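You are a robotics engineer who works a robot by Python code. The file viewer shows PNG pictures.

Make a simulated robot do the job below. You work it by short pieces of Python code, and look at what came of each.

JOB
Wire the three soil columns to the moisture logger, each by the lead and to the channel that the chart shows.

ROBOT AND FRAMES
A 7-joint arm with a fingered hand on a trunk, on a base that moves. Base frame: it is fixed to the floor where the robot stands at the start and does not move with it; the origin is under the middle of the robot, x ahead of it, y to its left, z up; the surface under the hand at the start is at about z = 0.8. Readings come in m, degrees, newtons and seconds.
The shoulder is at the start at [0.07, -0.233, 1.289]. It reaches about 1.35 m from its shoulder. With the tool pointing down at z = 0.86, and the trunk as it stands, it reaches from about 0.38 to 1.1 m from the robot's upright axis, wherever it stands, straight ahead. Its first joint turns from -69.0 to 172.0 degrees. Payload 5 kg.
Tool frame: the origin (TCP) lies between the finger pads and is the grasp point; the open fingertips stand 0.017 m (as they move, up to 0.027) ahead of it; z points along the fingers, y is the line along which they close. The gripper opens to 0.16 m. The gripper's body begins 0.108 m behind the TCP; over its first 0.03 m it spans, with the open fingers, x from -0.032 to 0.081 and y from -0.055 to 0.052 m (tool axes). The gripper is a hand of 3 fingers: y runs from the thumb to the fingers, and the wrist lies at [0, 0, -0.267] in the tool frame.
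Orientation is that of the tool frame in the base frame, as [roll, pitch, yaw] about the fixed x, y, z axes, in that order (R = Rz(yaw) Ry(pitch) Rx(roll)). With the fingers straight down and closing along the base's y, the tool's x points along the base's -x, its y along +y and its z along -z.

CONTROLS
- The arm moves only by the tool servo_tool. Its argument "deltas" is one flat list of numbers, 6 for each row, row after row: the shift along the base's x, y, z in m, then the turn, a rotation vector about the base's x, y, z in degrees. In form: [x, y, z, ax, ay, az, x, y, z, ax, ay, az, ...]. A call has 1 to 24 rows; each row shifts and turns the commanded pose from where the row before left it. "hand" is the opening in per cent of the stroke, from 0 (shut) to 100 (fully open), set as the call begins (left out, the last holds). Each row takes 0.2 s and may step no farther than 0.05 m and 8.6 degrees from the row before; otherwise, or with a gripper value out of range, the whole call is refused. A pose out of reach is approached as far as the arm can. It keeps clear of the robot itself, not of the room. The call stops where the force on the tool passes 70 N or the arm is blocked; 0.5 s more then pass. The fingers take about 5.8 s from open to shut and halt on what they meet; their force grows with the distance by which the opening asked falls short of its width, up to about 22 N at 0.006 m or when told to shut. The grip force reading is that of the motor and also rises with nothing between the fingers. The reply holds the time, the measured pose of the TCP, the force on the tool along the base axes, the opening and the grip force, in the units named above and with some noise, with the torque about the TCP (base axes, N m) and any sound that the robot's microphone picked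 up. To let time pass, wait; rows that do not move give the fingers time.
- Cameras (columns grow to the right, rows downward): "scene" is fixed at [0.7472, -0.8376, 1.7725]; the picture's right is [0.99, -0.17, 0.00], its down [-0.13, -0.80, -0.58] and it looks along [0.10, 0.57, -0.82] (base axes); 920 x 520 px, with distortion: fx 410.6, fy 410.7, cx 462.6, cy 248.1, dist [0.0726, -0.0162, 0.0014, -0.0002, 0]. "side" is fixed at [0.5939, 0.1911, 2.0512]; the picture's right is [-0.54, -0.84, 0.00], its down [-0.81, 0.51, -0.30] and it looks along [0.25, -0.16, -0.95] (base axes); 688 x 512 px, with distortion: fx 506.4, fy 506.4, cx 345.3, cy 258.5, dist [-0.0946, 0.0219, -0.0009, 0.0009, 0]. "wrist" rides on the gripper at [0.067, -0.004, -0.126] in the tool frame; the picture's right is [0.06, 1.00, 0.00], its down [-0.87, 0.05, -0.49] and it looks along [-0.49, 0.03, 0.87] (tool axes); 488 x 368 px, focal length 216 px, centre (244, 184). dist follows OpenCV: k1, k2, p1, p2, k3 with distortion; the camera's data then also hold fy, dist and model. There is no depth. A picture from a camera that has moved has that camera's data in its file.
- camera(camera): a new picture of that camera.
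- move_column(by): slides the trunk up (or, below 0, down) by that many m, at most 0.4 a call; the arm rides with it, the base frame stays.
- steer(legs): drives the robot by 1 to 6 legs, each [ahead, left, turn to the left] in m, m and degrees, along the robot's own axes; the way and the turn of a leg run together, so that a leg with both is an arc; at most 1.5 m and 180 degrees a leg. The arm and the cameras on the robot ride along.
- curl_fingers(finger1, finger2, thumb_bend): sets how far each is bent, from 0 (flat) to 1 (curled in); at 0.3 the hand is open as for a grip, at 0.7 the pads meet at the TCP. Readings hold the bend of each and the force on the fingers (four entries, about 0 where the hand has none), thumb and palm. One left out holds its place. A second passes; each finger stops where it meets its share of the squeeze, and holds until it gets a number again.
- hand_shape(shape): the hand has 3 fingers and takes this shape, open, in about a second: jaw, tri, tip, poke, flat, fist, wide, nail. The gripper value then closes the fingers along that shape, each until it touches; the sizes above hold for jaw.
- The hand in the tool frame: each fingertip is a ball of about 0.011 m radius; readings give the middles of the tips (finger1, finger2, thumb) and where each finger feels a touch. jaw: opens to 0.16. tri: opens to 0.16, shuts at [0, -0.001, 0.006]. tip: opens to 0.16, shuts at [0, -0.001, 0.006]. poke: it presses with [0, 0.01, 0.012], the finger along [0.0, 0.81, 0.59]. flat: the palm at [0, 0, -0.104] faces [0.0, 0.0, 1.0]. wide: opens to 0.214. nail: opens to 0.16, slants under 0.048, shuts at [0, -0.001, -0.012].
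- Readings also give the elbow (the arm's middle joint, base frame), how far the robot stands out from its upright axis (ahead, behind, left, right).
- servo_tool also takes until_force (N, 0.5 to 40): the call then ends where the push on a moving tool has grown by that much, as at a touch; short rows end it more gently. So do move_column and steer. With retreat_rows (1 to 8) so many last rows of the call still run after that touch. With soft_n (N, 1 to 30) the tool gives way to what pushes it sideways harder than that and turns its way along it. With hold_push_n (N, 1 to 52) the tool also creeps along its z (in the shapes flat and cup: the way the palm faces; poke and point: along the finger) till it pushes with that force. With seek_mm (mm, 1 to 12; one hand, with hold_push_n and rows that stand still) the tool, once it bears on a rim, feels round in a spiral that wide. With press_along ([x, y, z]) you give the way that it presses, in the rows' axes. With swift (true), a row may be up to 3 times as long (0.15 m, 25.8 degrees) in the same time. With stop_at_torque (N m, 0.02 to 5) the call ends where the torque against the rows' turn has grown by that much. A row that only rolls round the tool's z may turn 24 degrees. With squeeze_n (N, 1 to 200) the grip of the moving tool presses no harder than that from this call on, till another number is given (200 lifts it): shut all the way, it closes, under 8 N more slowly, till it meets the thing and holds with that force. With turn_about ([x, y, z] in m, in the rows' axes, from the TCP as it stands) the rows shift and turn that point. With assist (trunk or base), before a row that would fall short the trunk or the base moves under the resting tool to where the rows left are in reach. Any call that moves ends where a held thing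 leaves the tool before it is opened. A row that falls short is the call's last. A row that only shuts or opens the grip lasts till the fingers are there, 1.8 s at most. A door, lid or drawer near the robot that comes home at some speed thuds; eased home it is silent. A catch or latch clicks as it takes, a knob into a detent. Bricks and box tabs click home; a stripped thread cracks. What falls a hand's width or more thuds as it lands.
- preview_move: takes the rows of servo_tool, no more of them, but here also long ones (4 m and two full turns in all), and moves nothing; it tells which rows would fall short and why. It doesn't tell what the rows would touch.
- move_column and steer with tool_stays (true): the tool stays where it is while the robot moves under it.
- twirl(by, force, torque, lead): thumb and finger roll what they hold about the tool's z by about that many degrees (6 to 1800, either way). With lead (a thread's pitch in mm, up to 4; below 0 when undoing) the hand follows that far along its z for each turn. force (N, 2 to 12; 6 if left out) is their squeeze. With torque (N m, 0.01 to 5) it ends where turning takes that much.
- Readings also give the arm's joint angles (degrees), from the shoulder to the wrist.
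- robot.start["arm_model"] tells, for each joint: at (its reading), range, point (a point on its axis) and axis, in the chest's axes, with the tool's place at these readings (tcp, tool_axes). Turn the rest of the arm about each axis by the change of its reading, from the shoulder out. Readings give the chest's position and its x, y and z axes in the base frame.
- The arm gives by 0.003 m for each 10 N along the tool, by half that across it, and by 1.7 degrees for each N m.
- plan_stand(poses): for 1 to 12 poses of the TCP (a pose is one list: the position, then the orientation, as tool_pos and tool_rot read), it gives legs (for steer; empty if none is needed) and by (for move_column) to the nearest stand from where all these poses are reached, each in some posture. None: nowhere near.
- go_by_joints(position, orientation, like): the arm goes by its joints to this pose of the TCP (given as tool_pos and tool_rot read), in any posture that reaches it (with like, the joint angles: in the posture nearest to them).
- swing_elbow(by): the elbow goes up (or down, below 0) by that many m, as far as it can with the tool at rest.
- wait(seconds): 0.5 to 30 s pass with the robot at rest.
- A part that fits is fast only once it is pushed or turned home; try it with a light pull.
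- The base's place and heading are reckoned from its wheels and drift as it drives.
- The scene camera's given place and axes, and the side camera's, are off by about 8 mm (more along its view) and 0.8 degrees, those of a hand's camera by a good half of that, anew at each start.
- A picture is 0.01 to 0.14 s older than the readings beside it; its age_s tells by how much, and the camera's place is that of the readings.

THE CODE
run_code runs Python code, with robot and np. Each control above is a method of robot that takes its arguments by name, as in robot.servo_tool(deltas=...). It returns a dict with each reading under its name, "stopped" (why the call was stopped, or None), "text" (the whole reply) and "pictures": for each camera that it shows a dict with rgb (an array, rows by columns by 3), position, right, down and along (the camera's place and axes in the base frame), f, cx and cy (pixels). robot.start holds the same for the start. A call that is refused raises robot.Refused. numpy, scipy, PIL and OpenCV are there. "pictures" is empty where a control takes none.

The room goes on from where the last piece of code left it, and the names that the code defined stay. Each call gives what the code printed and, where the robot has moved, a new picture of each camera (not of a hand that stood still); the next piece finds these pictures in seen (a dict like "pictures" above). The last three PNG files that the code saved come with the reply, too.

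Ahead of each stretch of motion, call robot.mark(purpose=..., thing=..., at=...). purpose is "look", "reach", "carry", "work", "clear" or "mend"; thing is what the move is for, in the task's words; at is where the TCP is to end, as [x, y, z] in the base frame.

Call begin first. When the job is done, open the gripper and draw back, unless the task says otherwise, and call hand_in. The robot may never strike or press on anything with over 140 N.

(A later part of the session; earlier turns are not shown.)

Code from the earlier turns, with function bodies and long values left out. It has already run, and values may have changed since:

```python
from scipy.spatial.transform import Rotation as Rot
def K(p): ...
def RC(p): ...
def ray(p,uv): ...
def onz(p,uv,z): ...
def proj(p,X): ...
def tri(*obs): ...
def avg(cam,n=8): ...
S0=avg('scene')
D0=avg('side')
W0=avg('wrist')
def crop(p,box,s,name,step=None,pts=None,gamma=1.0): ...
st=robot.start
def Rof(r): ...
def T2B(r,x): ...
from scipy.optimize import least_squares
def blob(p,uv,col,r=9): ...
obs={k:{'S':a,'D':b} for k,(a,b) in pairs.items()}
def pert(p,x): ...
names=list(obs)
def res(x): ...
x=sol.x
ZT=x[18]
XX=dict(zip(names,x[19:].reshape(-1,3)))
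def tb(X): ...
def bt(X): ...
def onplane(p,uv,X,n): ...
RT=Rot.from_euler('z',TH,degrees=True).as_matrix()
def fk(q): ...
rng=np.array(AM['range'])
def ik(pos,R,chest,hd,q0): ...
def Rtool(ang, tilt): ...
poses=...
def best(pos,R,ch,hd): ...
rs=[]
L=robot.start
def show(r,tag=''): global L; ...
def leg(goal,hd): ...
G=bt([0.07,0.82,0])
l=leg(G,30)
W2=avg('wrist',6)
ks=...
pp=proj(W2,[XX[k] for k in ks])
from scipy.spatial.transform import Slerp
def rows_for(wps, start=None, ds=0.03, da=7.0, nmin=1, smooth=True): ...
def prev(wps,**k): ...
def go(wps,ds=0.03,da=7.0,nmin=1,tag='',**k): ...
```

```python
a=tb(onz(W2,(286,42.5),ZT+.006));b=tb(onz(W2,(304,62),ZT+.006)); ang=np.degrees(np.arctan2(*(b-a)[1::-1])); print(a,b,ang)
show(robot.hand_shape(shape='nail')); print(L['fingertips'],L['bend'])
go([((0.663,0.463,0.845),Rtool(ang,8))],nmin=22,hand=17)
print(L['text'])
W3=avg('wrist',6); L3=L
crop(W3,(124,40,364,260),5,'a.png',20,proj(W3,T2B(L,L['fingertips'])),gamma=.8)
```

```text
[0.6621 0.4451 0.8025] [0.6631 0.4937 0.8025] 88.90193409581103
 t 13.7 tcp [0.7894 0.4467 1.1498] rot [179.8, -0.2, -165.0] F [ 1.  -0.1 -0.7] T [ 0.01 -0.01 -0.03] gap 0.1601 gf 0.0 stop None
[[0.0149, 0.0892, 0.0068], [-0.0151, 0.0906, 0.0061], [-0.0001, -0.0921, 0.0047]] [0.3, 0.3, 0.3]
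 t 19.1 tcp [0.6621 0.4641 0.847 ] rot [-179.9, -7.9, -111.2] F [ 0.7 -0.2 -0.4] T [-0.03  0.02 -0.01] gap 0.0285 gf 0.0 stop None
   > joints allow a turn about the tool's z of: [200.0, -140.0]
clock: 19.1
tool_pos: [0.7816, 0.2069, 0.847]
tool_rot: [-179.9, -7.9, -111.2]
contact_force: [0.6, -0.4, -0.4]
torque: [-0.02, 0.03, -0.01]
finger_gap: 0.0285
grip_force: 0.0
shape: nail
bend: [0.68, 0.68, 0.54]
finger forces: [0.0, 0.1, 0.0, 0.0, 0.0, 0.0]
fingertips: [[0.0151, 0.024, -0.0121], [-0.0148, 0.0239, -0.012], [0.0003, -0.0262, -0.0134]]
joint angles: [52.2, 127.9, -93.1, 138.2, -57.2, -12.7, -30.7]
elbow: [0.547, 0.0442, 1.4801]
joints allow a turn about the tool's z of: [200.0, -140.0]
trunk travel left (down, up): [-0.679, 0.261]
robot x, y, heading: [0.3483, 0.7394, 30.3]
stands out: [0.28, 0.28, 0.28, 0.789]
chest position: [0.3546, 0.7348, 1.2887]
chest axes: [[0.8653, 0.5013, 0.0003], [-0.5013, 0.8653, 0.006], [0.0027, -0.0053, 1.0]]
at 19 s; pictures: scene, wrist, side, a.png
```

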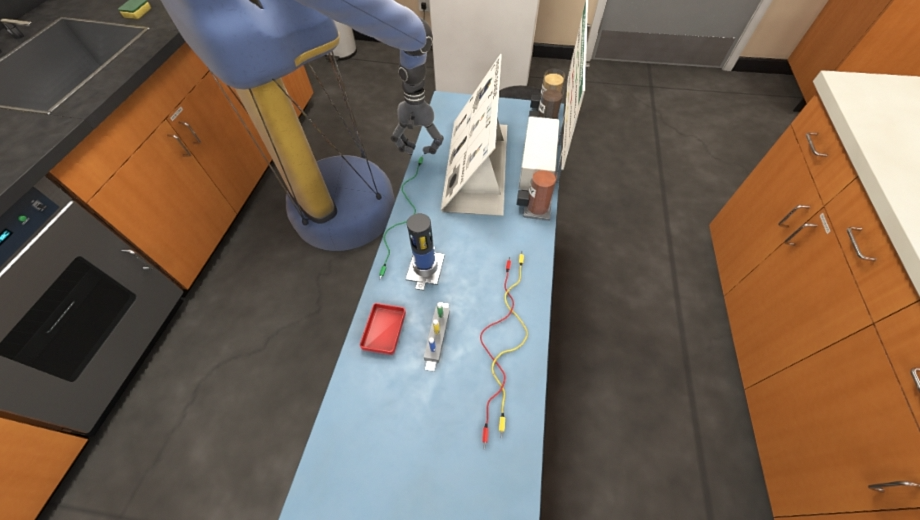

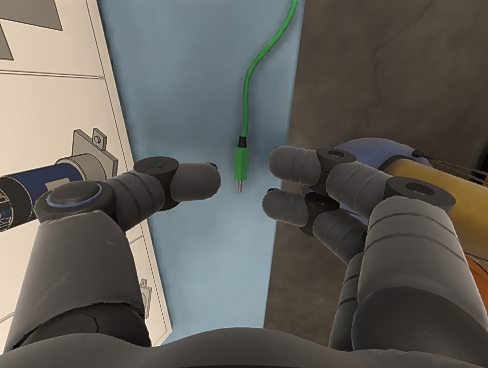

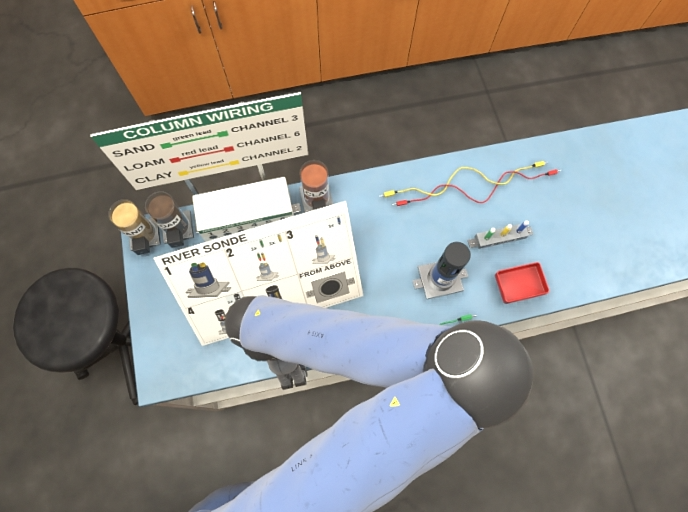

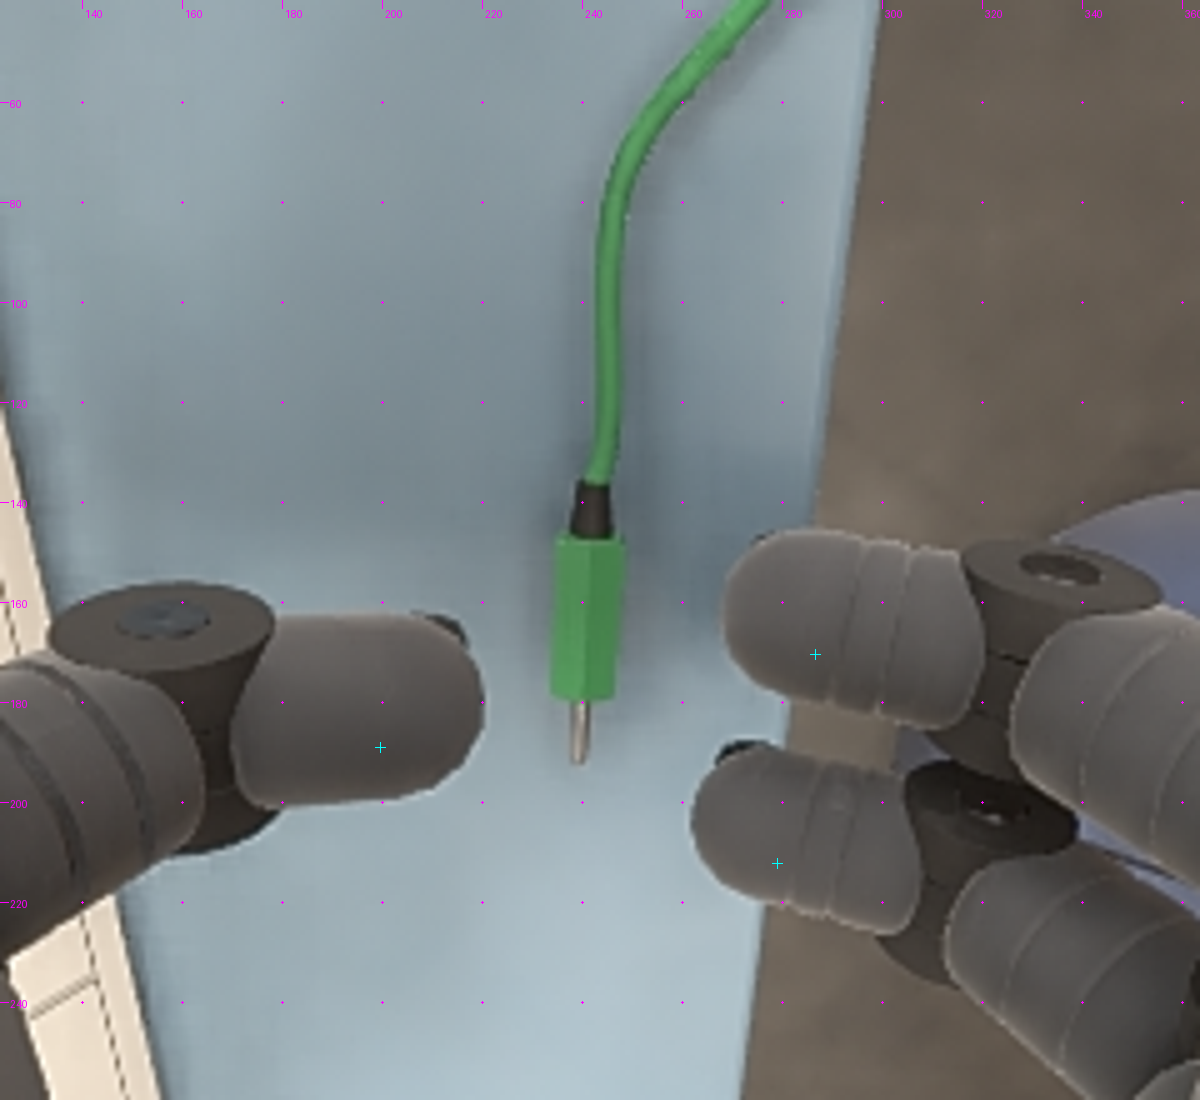

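```python
crop(W3,(185,125,305,225),12,'a.png',10,gamma=.8)
S3=avg('scene',8); crop(S3,(380,70,460,175),11,'b.png',10,gamma=.7)
from scipy.ndimage import map_coordinates
def edge_circle(p,c,r,a0,a1):
    g=np.asarray(p['rgb']).astype(float); pts=[]
    for a in np.radians(np.linspace(a0,a1,25)):
        rr=np.linspace(r-4,r+4,81); xs=c[0]+rr*np.cos(a); ys=c[1]+rr*np.sin(a)
        pr=np.array([map_coordinates(g[...,k],[ys,xs],order=3) for k in (2,)]); d=np.abs(np.gradient(pr,axis=1)).sum(0); i=d.argmax(); pts.append((xs[i],ys[i]))
    pts=np.array(pts); s=least_squares(lambda x:np.hypot(*(pts-x[:2]).T)-x[2],[*c,r],loss='soft_l1',f_scale=.3); return s.x,np.std(s.fun)
print(edge_circle(W3,(201.5,181),18.5,-20,100),edge_circle(W3,(285,162.5),17,105,225),edge_circle(W3,(277.5,204.5),15.5,100,215))
print(proj(W3,T2B(L3,L3['fingertips'])))
print((W3['position']-L3['tool_pos'])@Rof(L3),Rof(L3).T@RC(W3))
```

```text
(array([200.6543, 179.621 ,  19.7473]), np.float64(0.23039302042047113)) (array([284.7093, 162.8695,  16.5124]), np.float64(0.2294185295281981)) (array([277.6114, 203.5945,  15.8102]), np.float64(0.15880850697303006))
[[286.5804 170.4951]
 [279.0165 212.2115]
 [199.5486 189.0388]]
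[ 0.0677 -0.0037 -0.1239] [[ 0.062  -0.869  -0.4909]
 [ 0.998   0.0543  0.03  ]
 [ 0.0006 -0.4918  0.8707]]
at 19 s; pictures: a.png, b.png
```

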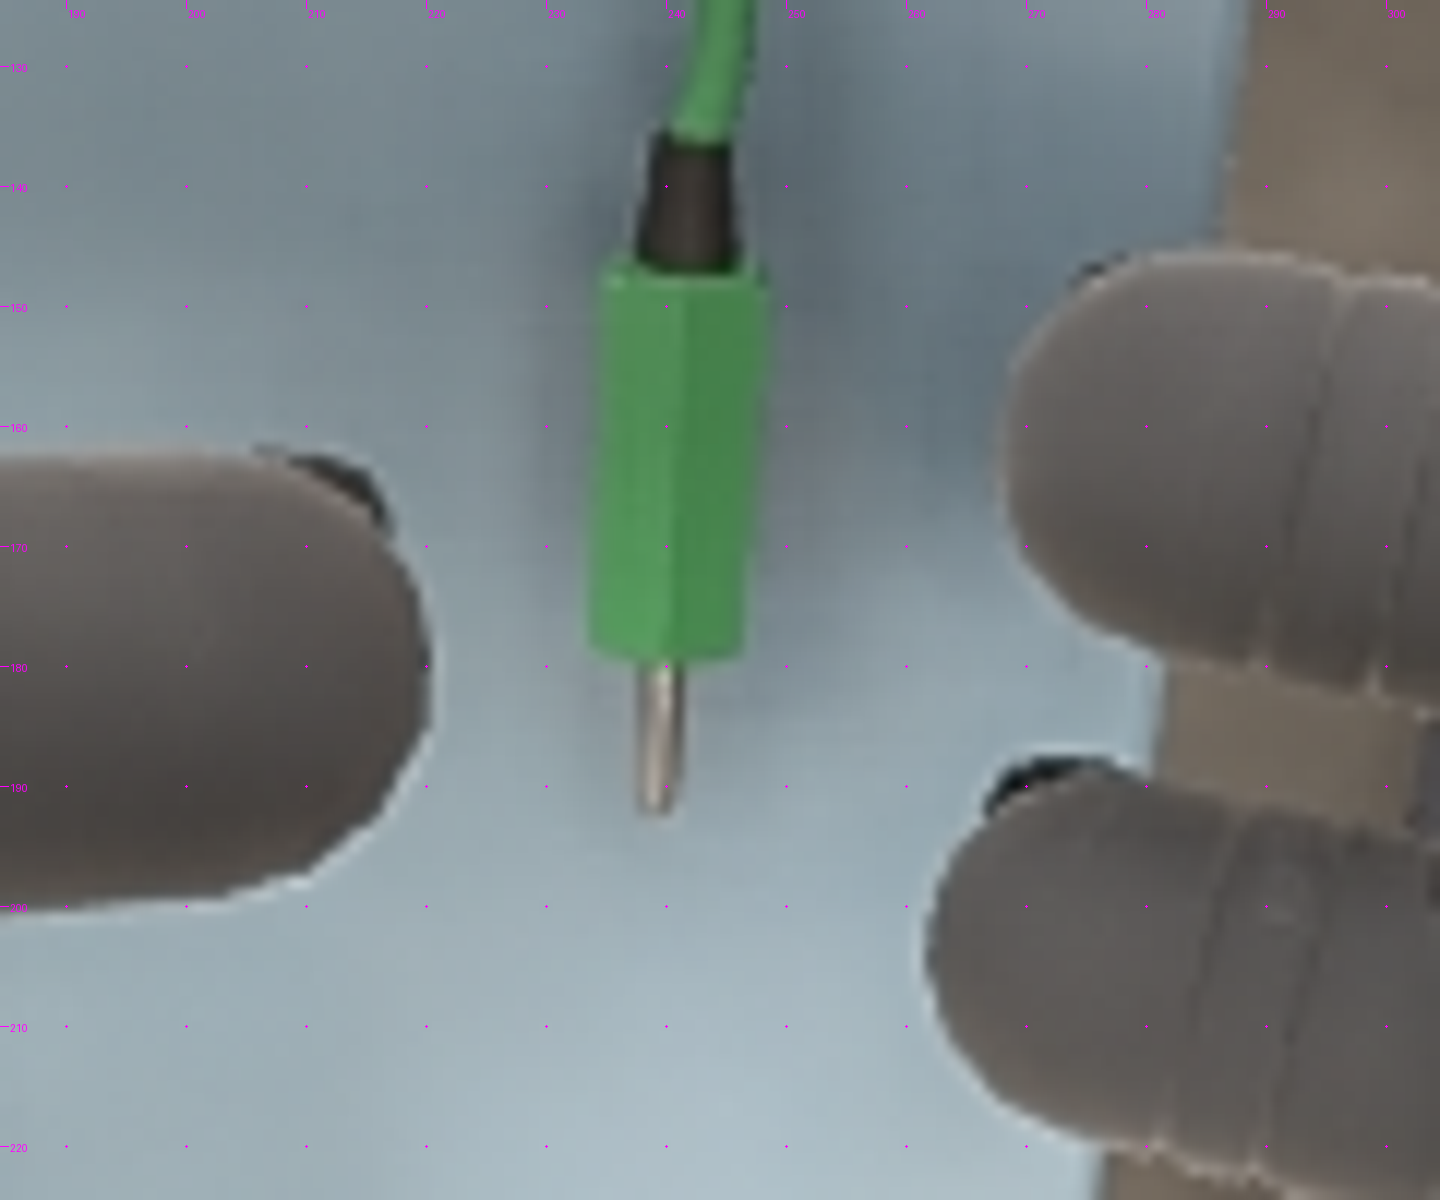

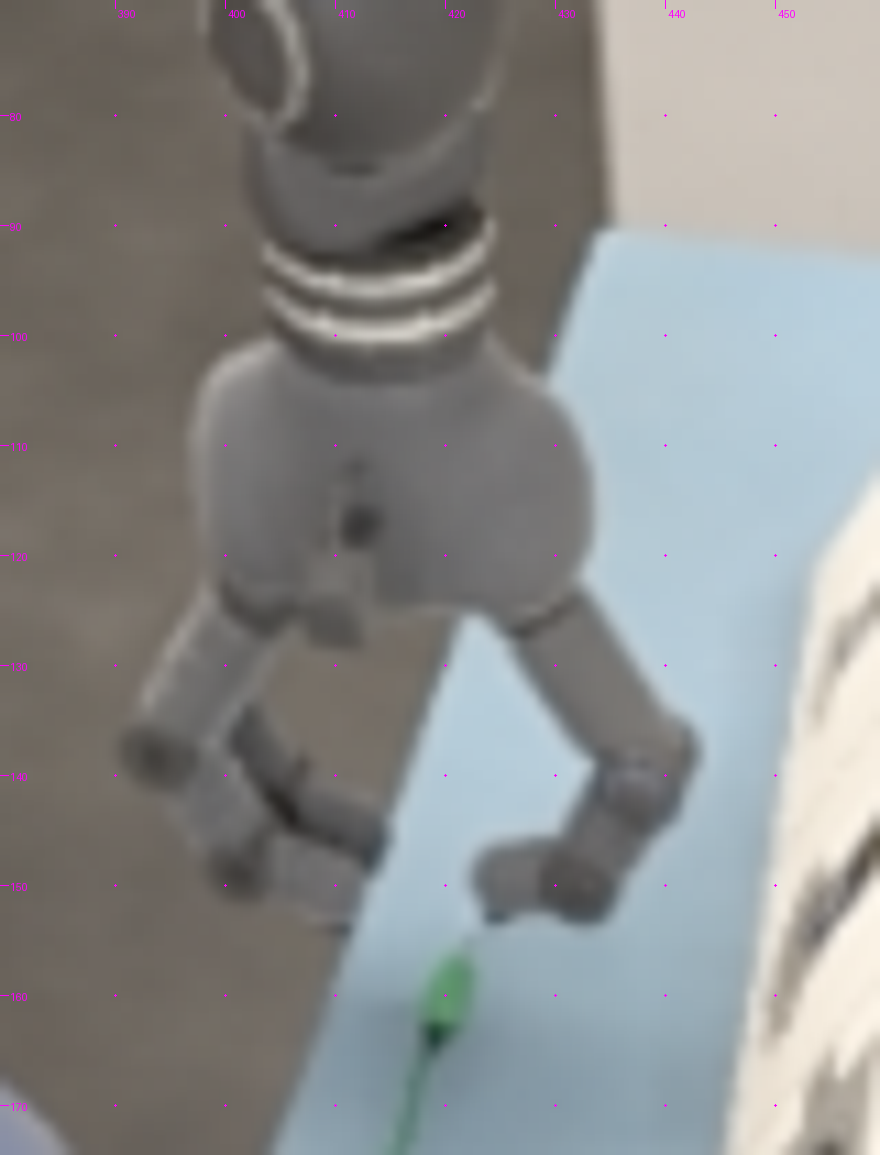

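```python
L2={'tool_pos':[0.8953, 0.1469, 1.1499],'tool_rot':[179.8,-0.3,-165.0],'fingertips':[[0.0149, 0.0892, 0.0068], [-0.0151, 0.0906, 0.0061], [-0.0001, -0.0921, 0.0047]]}
for W,r in((W0,st),(W2,L2),(W3,L3)): print((W['position']-r['tool_pos'])@Rof(r))
def pertc(p,x):   # offset in the camera's own axes
    q=dict(p); R0=RC(p); q['position']=p['position']+R0@x[:3]; q['right'],q['down'],q['along']=(R0@Rot.from_rotvec(x[3:]).as_matrix()).T; return q
def drift(p,x):
    q=dict(p); R=Rot.from_rotvec(x[3:]).as_matrix(); c=np.array([.9,.1,.8]); q['position']=R@(p['position']-c)+c+x[:3]; q['right'],q['down'],q['along']=(R@RC(p)).T; return q
for k,uv in {'green A':(294.3,51.7),'red A':(36.6,69.8),'yel A':(46.2,93.6),'sign top L':(329.5,284.5),'sign top R':(30,134.5),'sign bot L':(336.3,149),'sign bot R':(170,23.5),'sand top':(280.5,289.3),'loam top':(253.5,275),'logger top BL':(223.3,256.5),'logger top BR':(135,207)}.items(): obs[k]['W2']=uv
obs['green A']['W3']=(240.7,162.6)
crop(W3,(60,0,200,368),3.5,'a.png',20)
def res(x):
    w=x[12:18]; cams={'S':drift(pert(S0,x[:6]),x[19:25]),'D':drift(pert(D0,x[6:12]),x[19:25]),'W':drift(pertc(W0,w),x[19:25]),'W2':pertc(W2,w),'W3':pertc(W3,w)}; X=dict(zip(names,x[25:].reshape(-1,3))); r=[]
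    for k in names:
        for c,uv in obs[k].items(): r+=list((proj(cams[c],X[k])[0]-uv)/(0.4 if k[-2:] in(' A',' B') else 0.8))
    for k in ['green A','green B','red A','red B','yel A','yel B']: r.append((X[k][2]-x[18]-0.006)/0.0005)
    r.append((X['table FL'][2]-x[18])/0.001)
    for a,b in [('logger top FL','logger top FR'),('logger top FL','logger top BL'),('logger top FL','logger top BR'),('sign top L','sign top R'),('sign bot L','sign bot R'),('clay top','sand top'),('clay top','loam top')]: r.append((X[a][2]-X[b][2])/0.0005)
    for i,s in ((0,1),(6,1),(12,.55)): r+=list(x[i:i+3]/(0.007*s))+list(x[i+3:i+6]/np.radians(0.6*s))
    r+=list(x[19:25]/[.01,.01,.0005,.001,.001,.01])
    r+=list((proj(cams['W3'],T2B(L3,L3['fingertips']))-[(284.7,162.9),(277.6,203.6),(201.2,180.5)]).ravel()/1.0)
    return np.array(r)
sol=least_squares(res,np.r_[x[:12],np.zeros(6),ZT,np.zeros(6),x[19:]]); y=sol.x
print(sol.cost,y[:18].reshape(3,6)*[1,1,1,57.3,57.3,57.3],y[18],y[19:25]*[1,1,1,57.3,57.3,57.3],sol.fun[-6:])
cW=y[12:18].copy(); ZT=y[18]; XX=dict(zip(names,y[25:].reshape(-1,3)))
def cS_(p): return drift(pert(p,y[:6]),y[19:25])
def cD_(p): return drift(pert(p,y[6:12]),y[19:25])
for k in names: print(k,tb(XX[k]))
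Wc=pertc(W3,cW)
for n,uv,h in [('tip',(239,192.5),.006),('front top',(240,179.5),.0125),('rear top',(241.6,147.6),.0125),('tail',(242.2,135.7),.006),('left',(234,163),.009),('right',(247.5,163),.009)]: print(n,tb(onz(Wc,uv,ZT+h)))
```

```text
[ 0.0676 -0.0057 -0.1261]
[ 0.0676 -0.0047 -0.1246]
[ 0.0677 -0.0037 -0.1239]
24.7858081628882 [[-0.0016 -0.0033 -0.0006 -0.3676  0.5285 -0.8022]
 [-0.0017  0.0013  0.0033 -0.8055 -0.1177 -0.8543]
 [-0.0002  0.0049 -0.005  -0.0328  0.1152 -0.5104]] 0.803116616482582 [ 0.0013  0.0049  0.0001 -0.0368 -0.0221  0.2154] [ 0.3134  0.1706 -0.1154  0.4333 -0.0534 -0.0738]
logger top FL [0.9999 0.6351 0.8993]
logger top FR [1.0007 0.3953 0.8993]
logger top BL [1.0997 0.6337 0.8993]
logger top BR [1.0991 0.3949 0.8993]
clay top [1.0684 0.3212 0.9352]
sand top [1.0674 0.7942 0.9353]
loam top [1.068  0.7049 0.9353]
sign top L [0.8881 0.6968 1.0662]
sign top R [0.9256 0.2774 1.0661]
sign bot R [0.7748 0.2654 0.8103]
sign bot L [0.7374 0.6785 0.8103]
green A [0.6642 0.467  0.8093]
green B [0.6626 0.0244 0.8091]
red A [1.0016 0.1023 0.8093]
red B [ 1.0005 -0.337   0.8092]
yel A [1.0346 0.1284 0.8088]
yel B [ 1.0332 -0.3091  0.8091]
sonde top [0.7753 0.0591 1.0037]
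table FL [0.6278 0.8553 0.803 ]
chart bot R [1.1085 0.3282 0.971 ]
chart top R [1.1105 0.3276 1.2115]
tip [0.6643 0.4948 0.8091]
front top [0.664  0.48   0.8156]
rear top [0.664  0.4529 0.8156]
tail [0.664  0.4446 0.8091]
left [0.6697 0.4669 0.8121]
right [0.6585 0.4663 0.8121]
at 19 s; pictures: a.png
```

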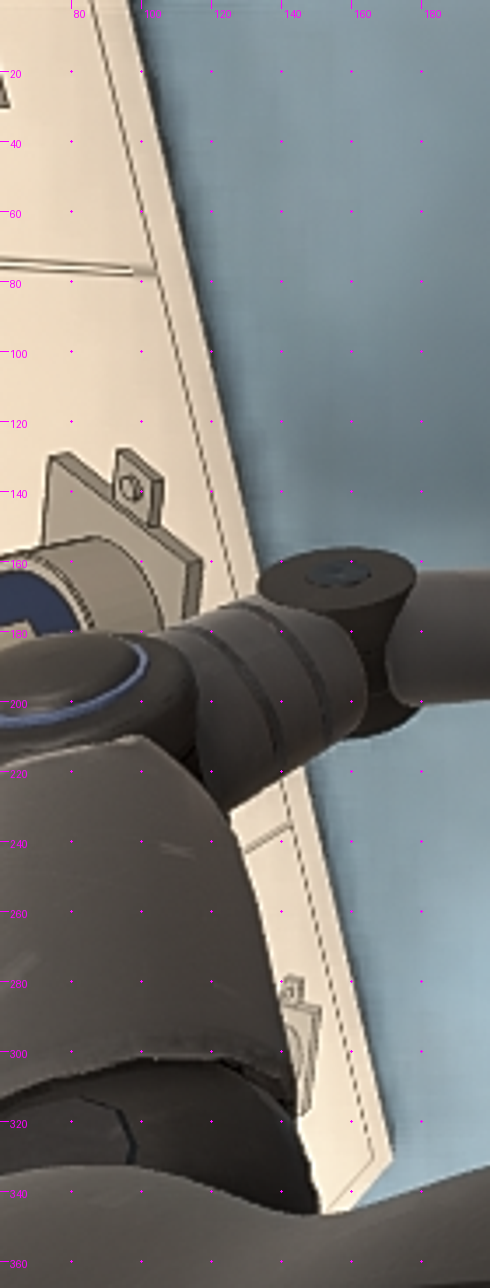

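```python
def dv(a): return np.array([np.cos(np.radians(a)),np.sin(np.radians(a)),0])
CAMT=np.array([0.0677,-0.0037,-0.1239]); RCT=Rof(L3).T@RC(W3)
def wr(n=6):
    p=avg('wrist',n); R=RC(p)@RCT.T; q=pertc(p,cW); q['R']=R; q['tcp']=p['position']-R@CAMT; q['raw']=p; return q
def step(d,n=1,tag='',**k):
    return show(robot.servo_tool(deltas=(list(bt(np.array(d,float)/n))+[0,0,0])*n,**k),tag)
def fing(): print('tips',L['fingertips'],'ff',L['finger forces'],'j',L['joint angles'])
go([((0.6647,0.4578,0.808),Rtool(95.7,0))],ds=0.015,da=3,hand=14)
step([0,0,-0.012],6,until_force=3); fing()
W4=wr(); print(tb(W4['tcp']))
crop(W4,(170,110,320,250),8,'a.png',10,proj(W4,W4['tcp']+np.array(L['fingertips'])@W4['R'].T),gamma=.8)
```

```text
t 20.7 tcp [0.6629 0.4565 0.8059] rot [179.8, -0.1, -104.9] F [ 0.2  0.6 -0.2] T [-0.04 -0.   -0.02] gap 0.0221 gf 0.1 stop None
   > joints allow a turn about the tool's z of: [220.0, -120.0]
 t 22.5 tcp [0.6638 0.4572 0.7984] rot [179.8, -0.1, -104.9] F [0.4 0.8 1.2] T [ 0.01 -0.01  0.02] gap 0.0222 gf 0.1 stop stopped in row 6: the force on the tool changed by as much as was asked; the commanded pose now lies on the row's line, as far along as the tool got
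   > touch: [-, -, [-0.0004, -0.0224, -0.0015]]
   > joints allow a turn about the tool's z of: [220.0, -120.0]
   > stopped in row 6: the force on the tool changed by as much as was asked; the commanded pose now lies on the row's line, as far along as the tool got
tips [[0.015, 0.0204, -0.0125], [-0.0154, 0.0219, -0.0119], [0.0009, -0.0233, -0.0137]] ff [0.0, 0.0, 0.1, 0.1, 1.1, 0.0] j [56.5, 128.6, -103.6, 133.0, -46.2, -9.8, -47.2]
[0.6649 0.4577 0.8014]
at 22 s; pictures: scene, wrist, side, a.png
```

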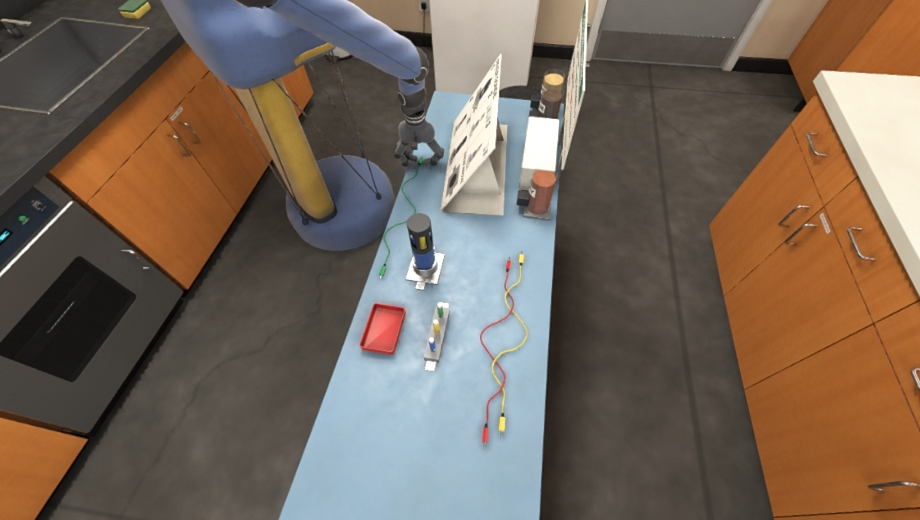

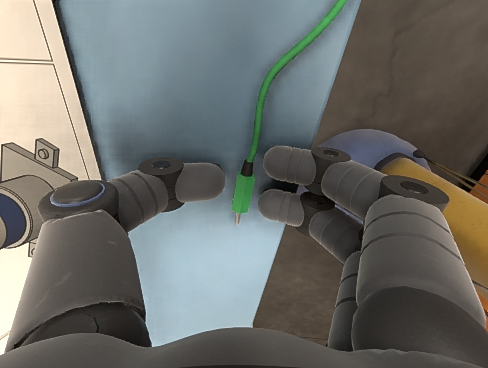

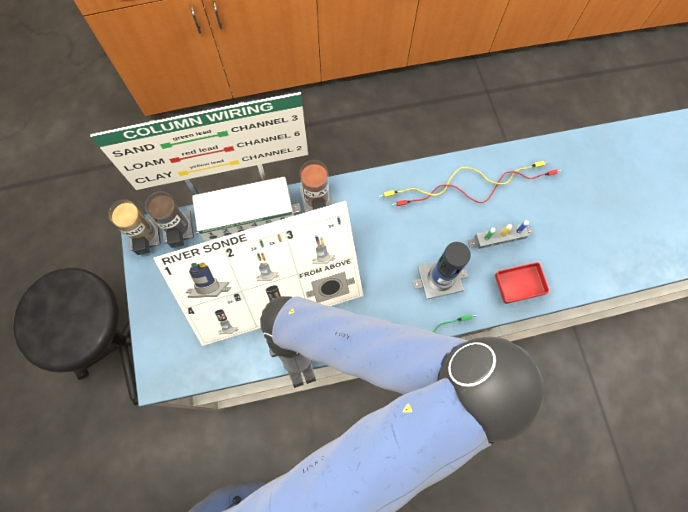

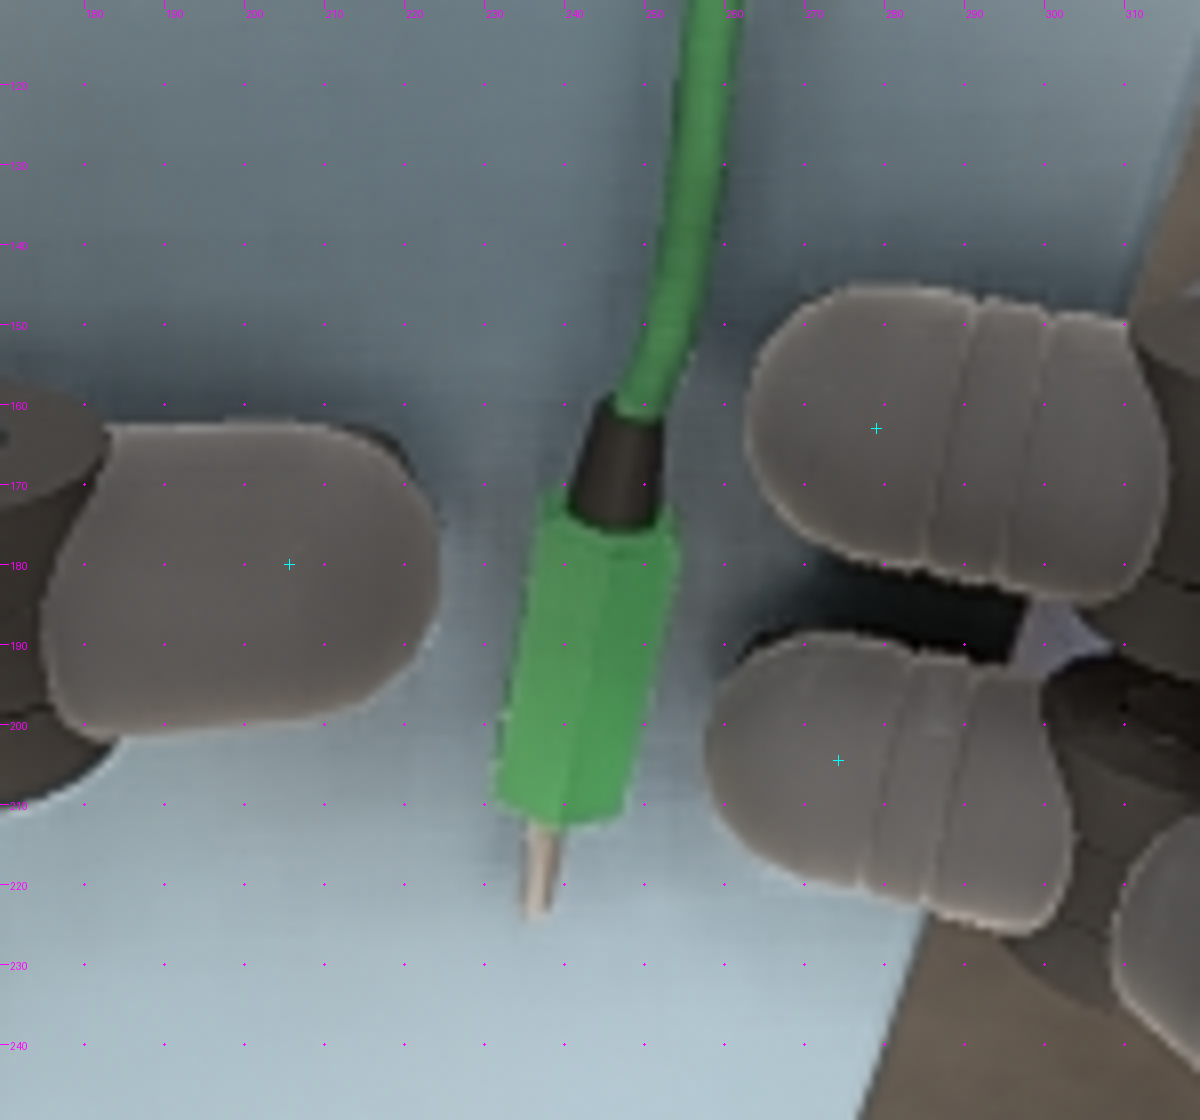

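```python
def tl(W,X): return (X-W['tcp'])@W['R']
for n,a,b,h in [('tip',(239,192.5),(236.3,224),.006),('front top',(240,179.5),(239.7,212.5),.0125),('rear top',(241.6,147.6),(245.5,177.5),.0125),('tail',(242.2,135.7),(249,160),.006)]:
    X,e=tri((Wc,a),(W4,b)); print(n,tl(W4,X),e,tl(W4,onz(W4,b,ZT+h)))
print(tl(W4,onz(W4,(234.3,191),ZT+.009)),tl(W4,onz(W4,(251.3,194),ZT+.009)))
step([0,0,0],6,hand=0,squeeze_n=8,hold_push_n=3); fing()
W5=wr(); print(tb(W5['tcp']))
crop(W5,(170,110,320,250),8,'a.png',10,proj(W5,W5['tcp']+np.array(L['fingertips'])@W5['R'].T),gamma=.8)
```

```text
tip [-0.0364 -0.0027 -0.0091] [0.0001, 0.0001] [-0.0374 -0.0025 -0.0079]
front top [-0.0224 -0.001  -0.0138] [0.0002, 0.0002] [-0.0219 -0.0008 -0.0143]
rear top [ 0.0047  0.0012 -0.014 ] [0.0001, 0.0001] [ 0.0048  0.0011 -0.0142]
tail [ 0.0128  0.0024 -0.0059] [0.0003, 0.0003] [ 0.0137  0.0026 -0.0077]
[-0.0075 -0.0053 -0.0108] [-0.009   0.0059 -0.0107]
 t 25.3 tcp [0.6634 0.4572 0.7988] rot [179.8, -0.1, -104.9] F [-0.7 -0.7  0.3] T [ 0.04  0.05 -0.04] gap 0.0039 gf 5.0 stop None
   > mean force: [0.14, -0.21, 2.73]
   > touch: [[0.0129, -0.0012, -0.0082], [-0.0159, 0.0047, -0.0065], [0.0013, -0.0075, -0.0079]]
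   > joints allow a turn about the tool's z of: [220.0, -120.0]
tips [[0.0154, 0.0074, -0.0122], [-0.0154, 0.0126, -0.0119], [0.0006, -0.0169, -0.0123]] ff [1.3, 2.5, 0.1, 0.0, 4.6, 0.0] j [56.4, 128.6, -103.6, 133.0, -46.2, -9.8, -47.2]
[0.6646 0.4576 0.8018]
at 25 s; pictures: scene, wrist, side, a.png
```

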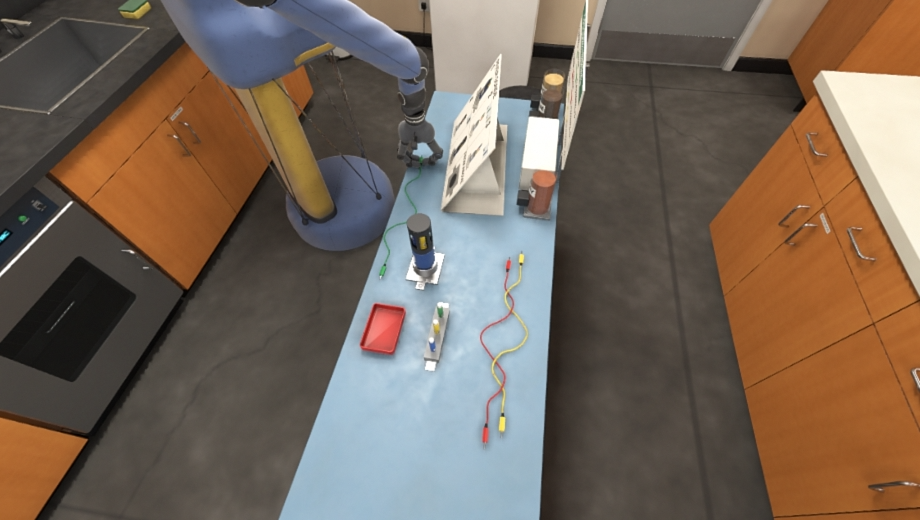

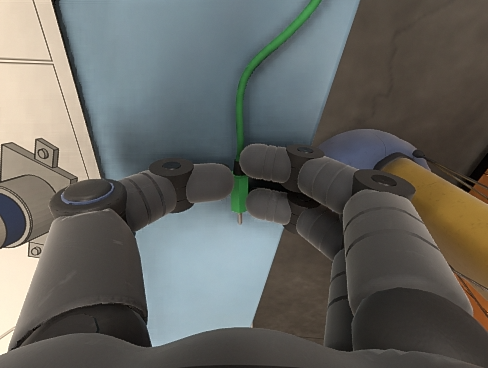

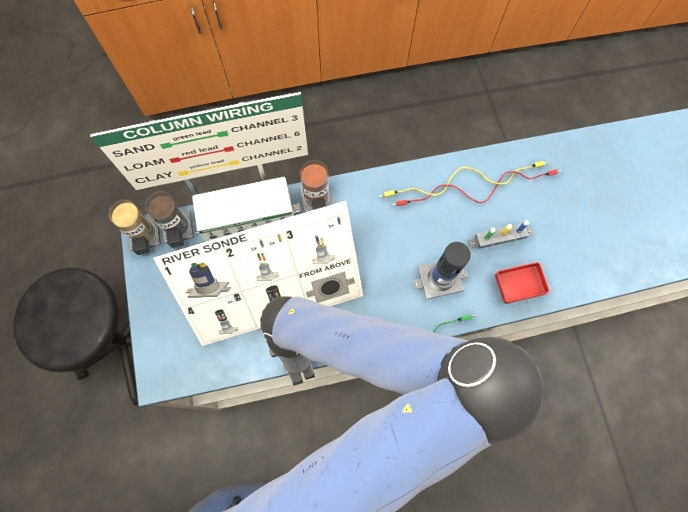

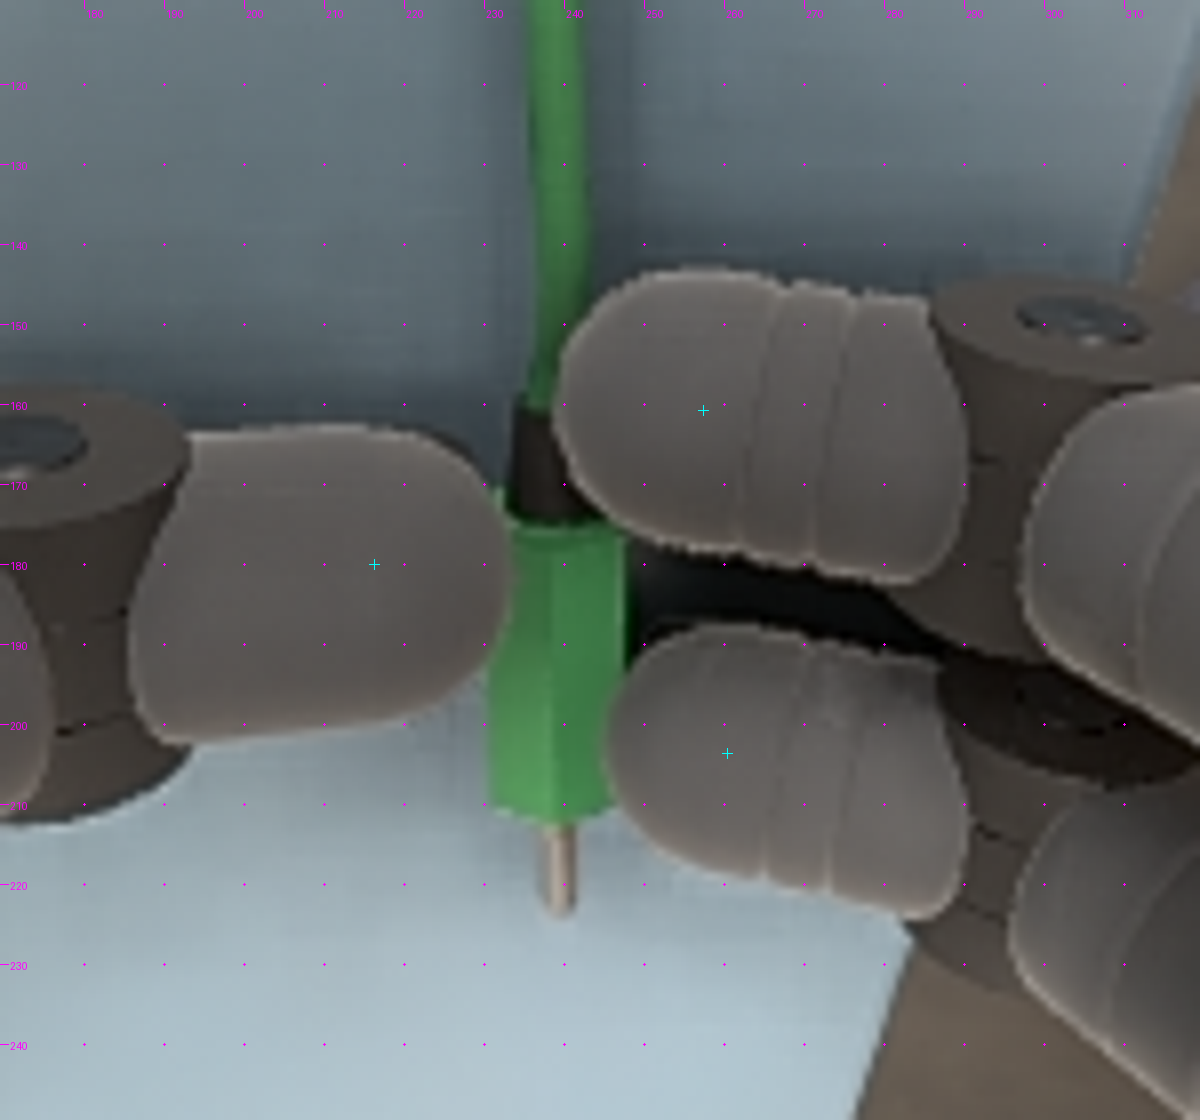

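```python
robot.mark(purpose='carry',thing='green lead plug to the sand column',at=bt([0.976,0.794,0.84]).tolist())
def look(box=(170,110,320,250),s=8,name='a.png',pts=None,g=.8):
    global W
    W=wr(); print('camtcp',tb(W['tcp'])); crop(W,box,s,name,10,None if pts is None else proj(W,pts),gamma=g); return W
step([0,0,0.032],4); fing(); W6=look()
S=avg('scene',6); crop(S,(380,100,460,190),11,'b.png',gamma=.7)
```

```text
t 26.5 tcp [0.6639 0.4585 0.83  ] rot [179.8, -0.1, -104.9] F [ 0.3  0.6 -0.7] T [-0.   -0.02 -0.04] gap 0.0016 gf 8.2 stop None
   > touch: [[0.0106, 0.0004, -0.0043], [-0.0161, 0.0033, -0.0044], [0.0007, -0.007, -0.0048]]
   > joints allow a turn about the tool's z of: [220.0, -120.0]
tips [[0.015, 0.0069, -0.0112], [-0.015, 0.011, -0.0125], [-0.0004, -0.0166, -0.0123]] ff [2.8, 3.0, 0.1, 0.0, 7.2, 0.1] j [54.8, 131.2, -99.1, 134.6, -48.4, -7.2, -46.2]
camtcp [0.6636 0.4576 0.8319]
at 27 s; pictures: scene, wrist, side, a.png, b.png
```

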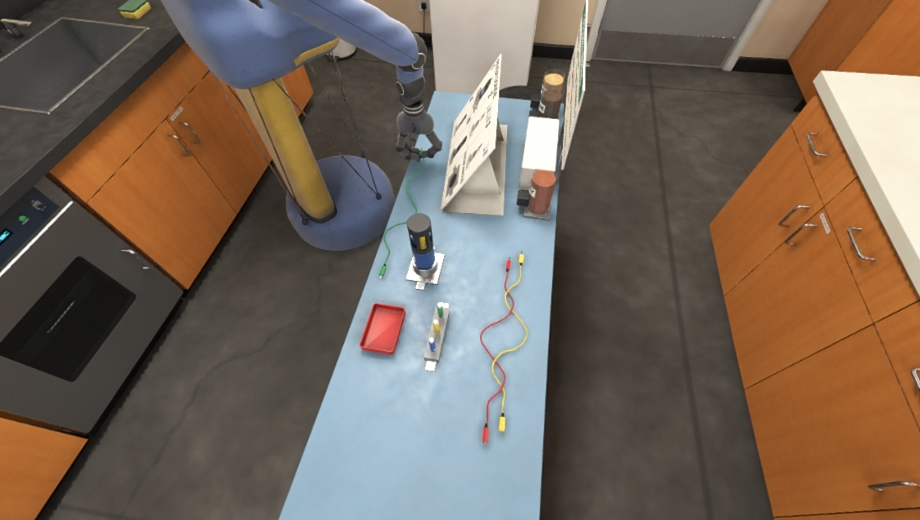

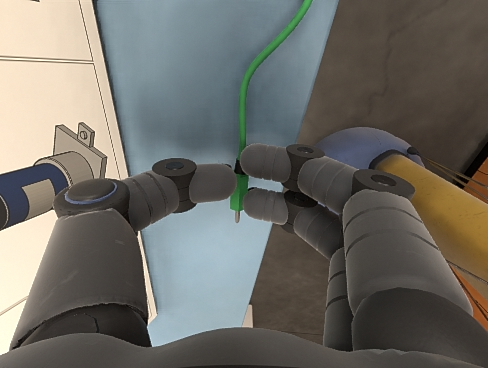

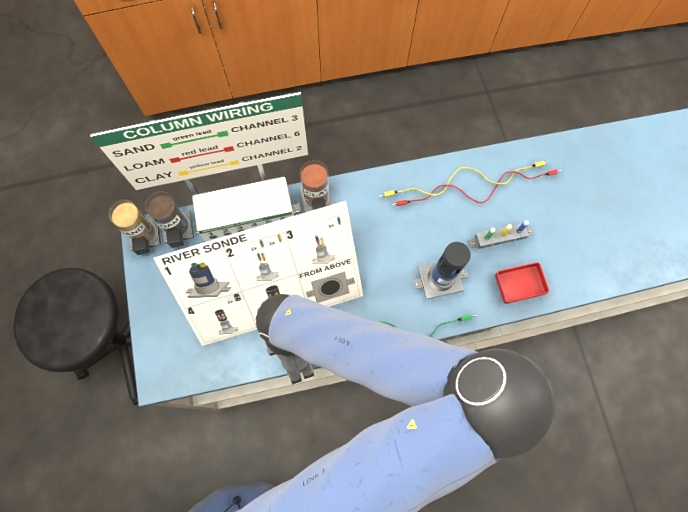

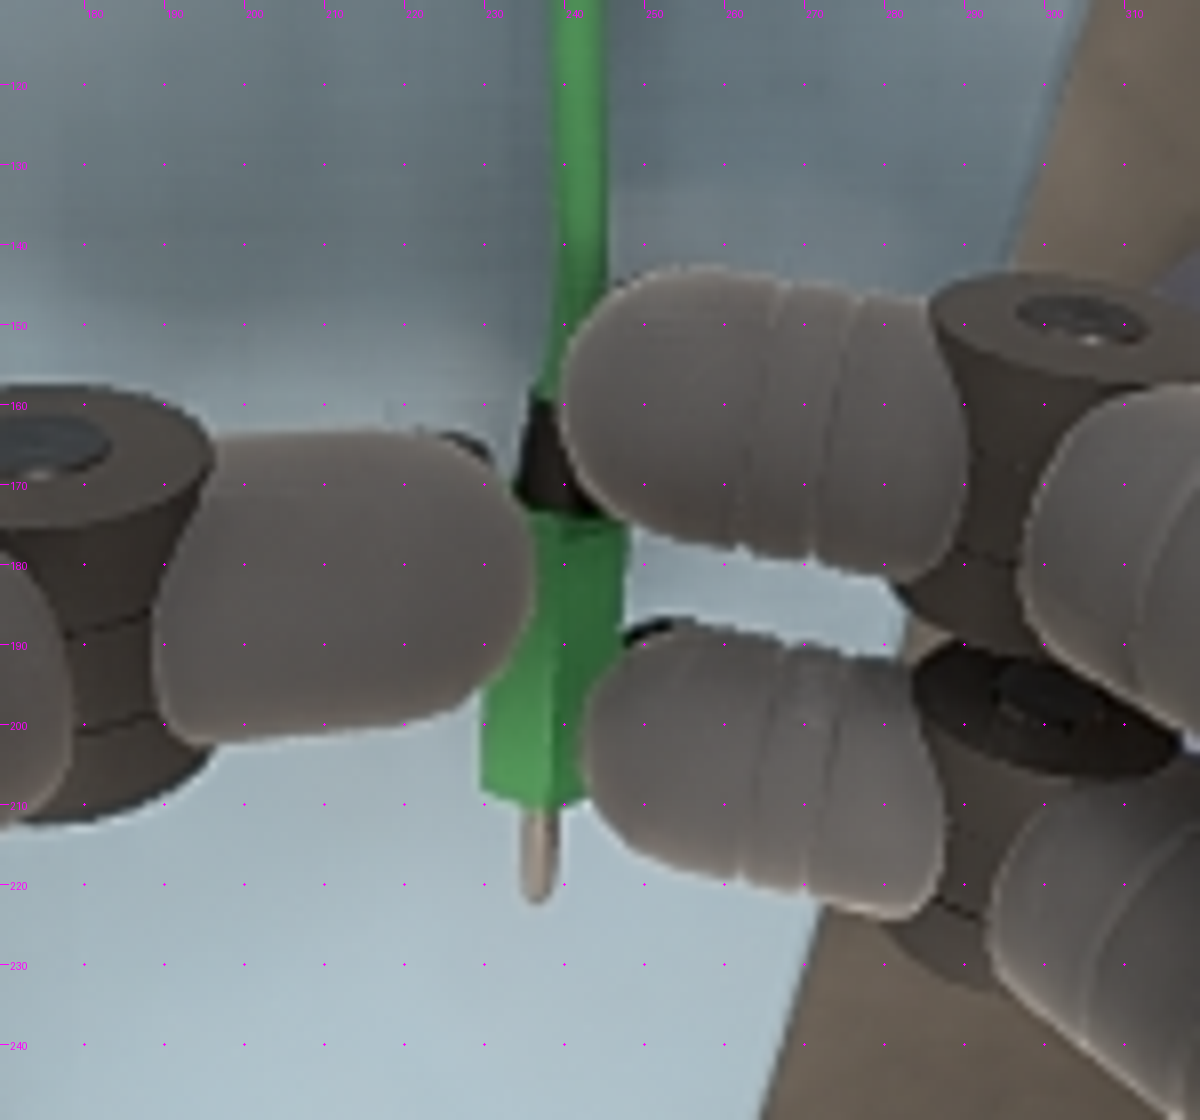

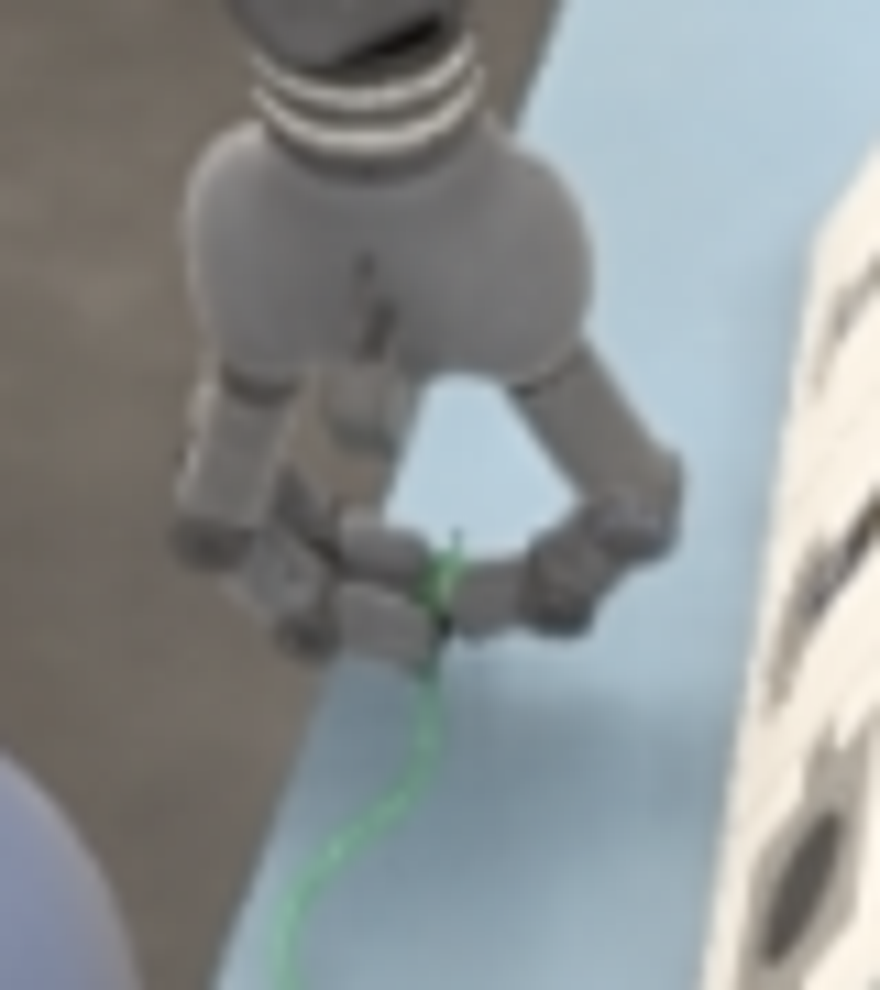

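```python
path=[((0.665,0.74,0.85),Rtool(85,0)),((0.70,0.80,0.85),Rtool(60,0)),((0.77,0.815,0.85),Rtool(30,0)),((0.915,0.797,0.848),Rtool(0,0))]
rows,_,_=rows_for(path); r=robot.preview_move(deltas=rows[:24].ravel().tolist()); print(len(rows),r['text'])
if r['text'].startswith('every row'):
    go(path,ds=0.032,da=8); fing(); W7=look((150,120,340,330),6)
```

```text
24 would fall short: row 10 (row 10: joint 2, 4 at its end (1 is at the shoulder); short by 0.01 m and 1.0 degrees; another posture of the arm reaches the last pose; with assist the robot looks for a place from which the rows are in reach)
fingertips at the last pose, as now bent (base frame): [[1.121, 0.443, 0.858], [1.151, 0.436, 0.859], [1.128, 0.416, 0.86]]
at 27 s; pictures: scene, wrist, side
```

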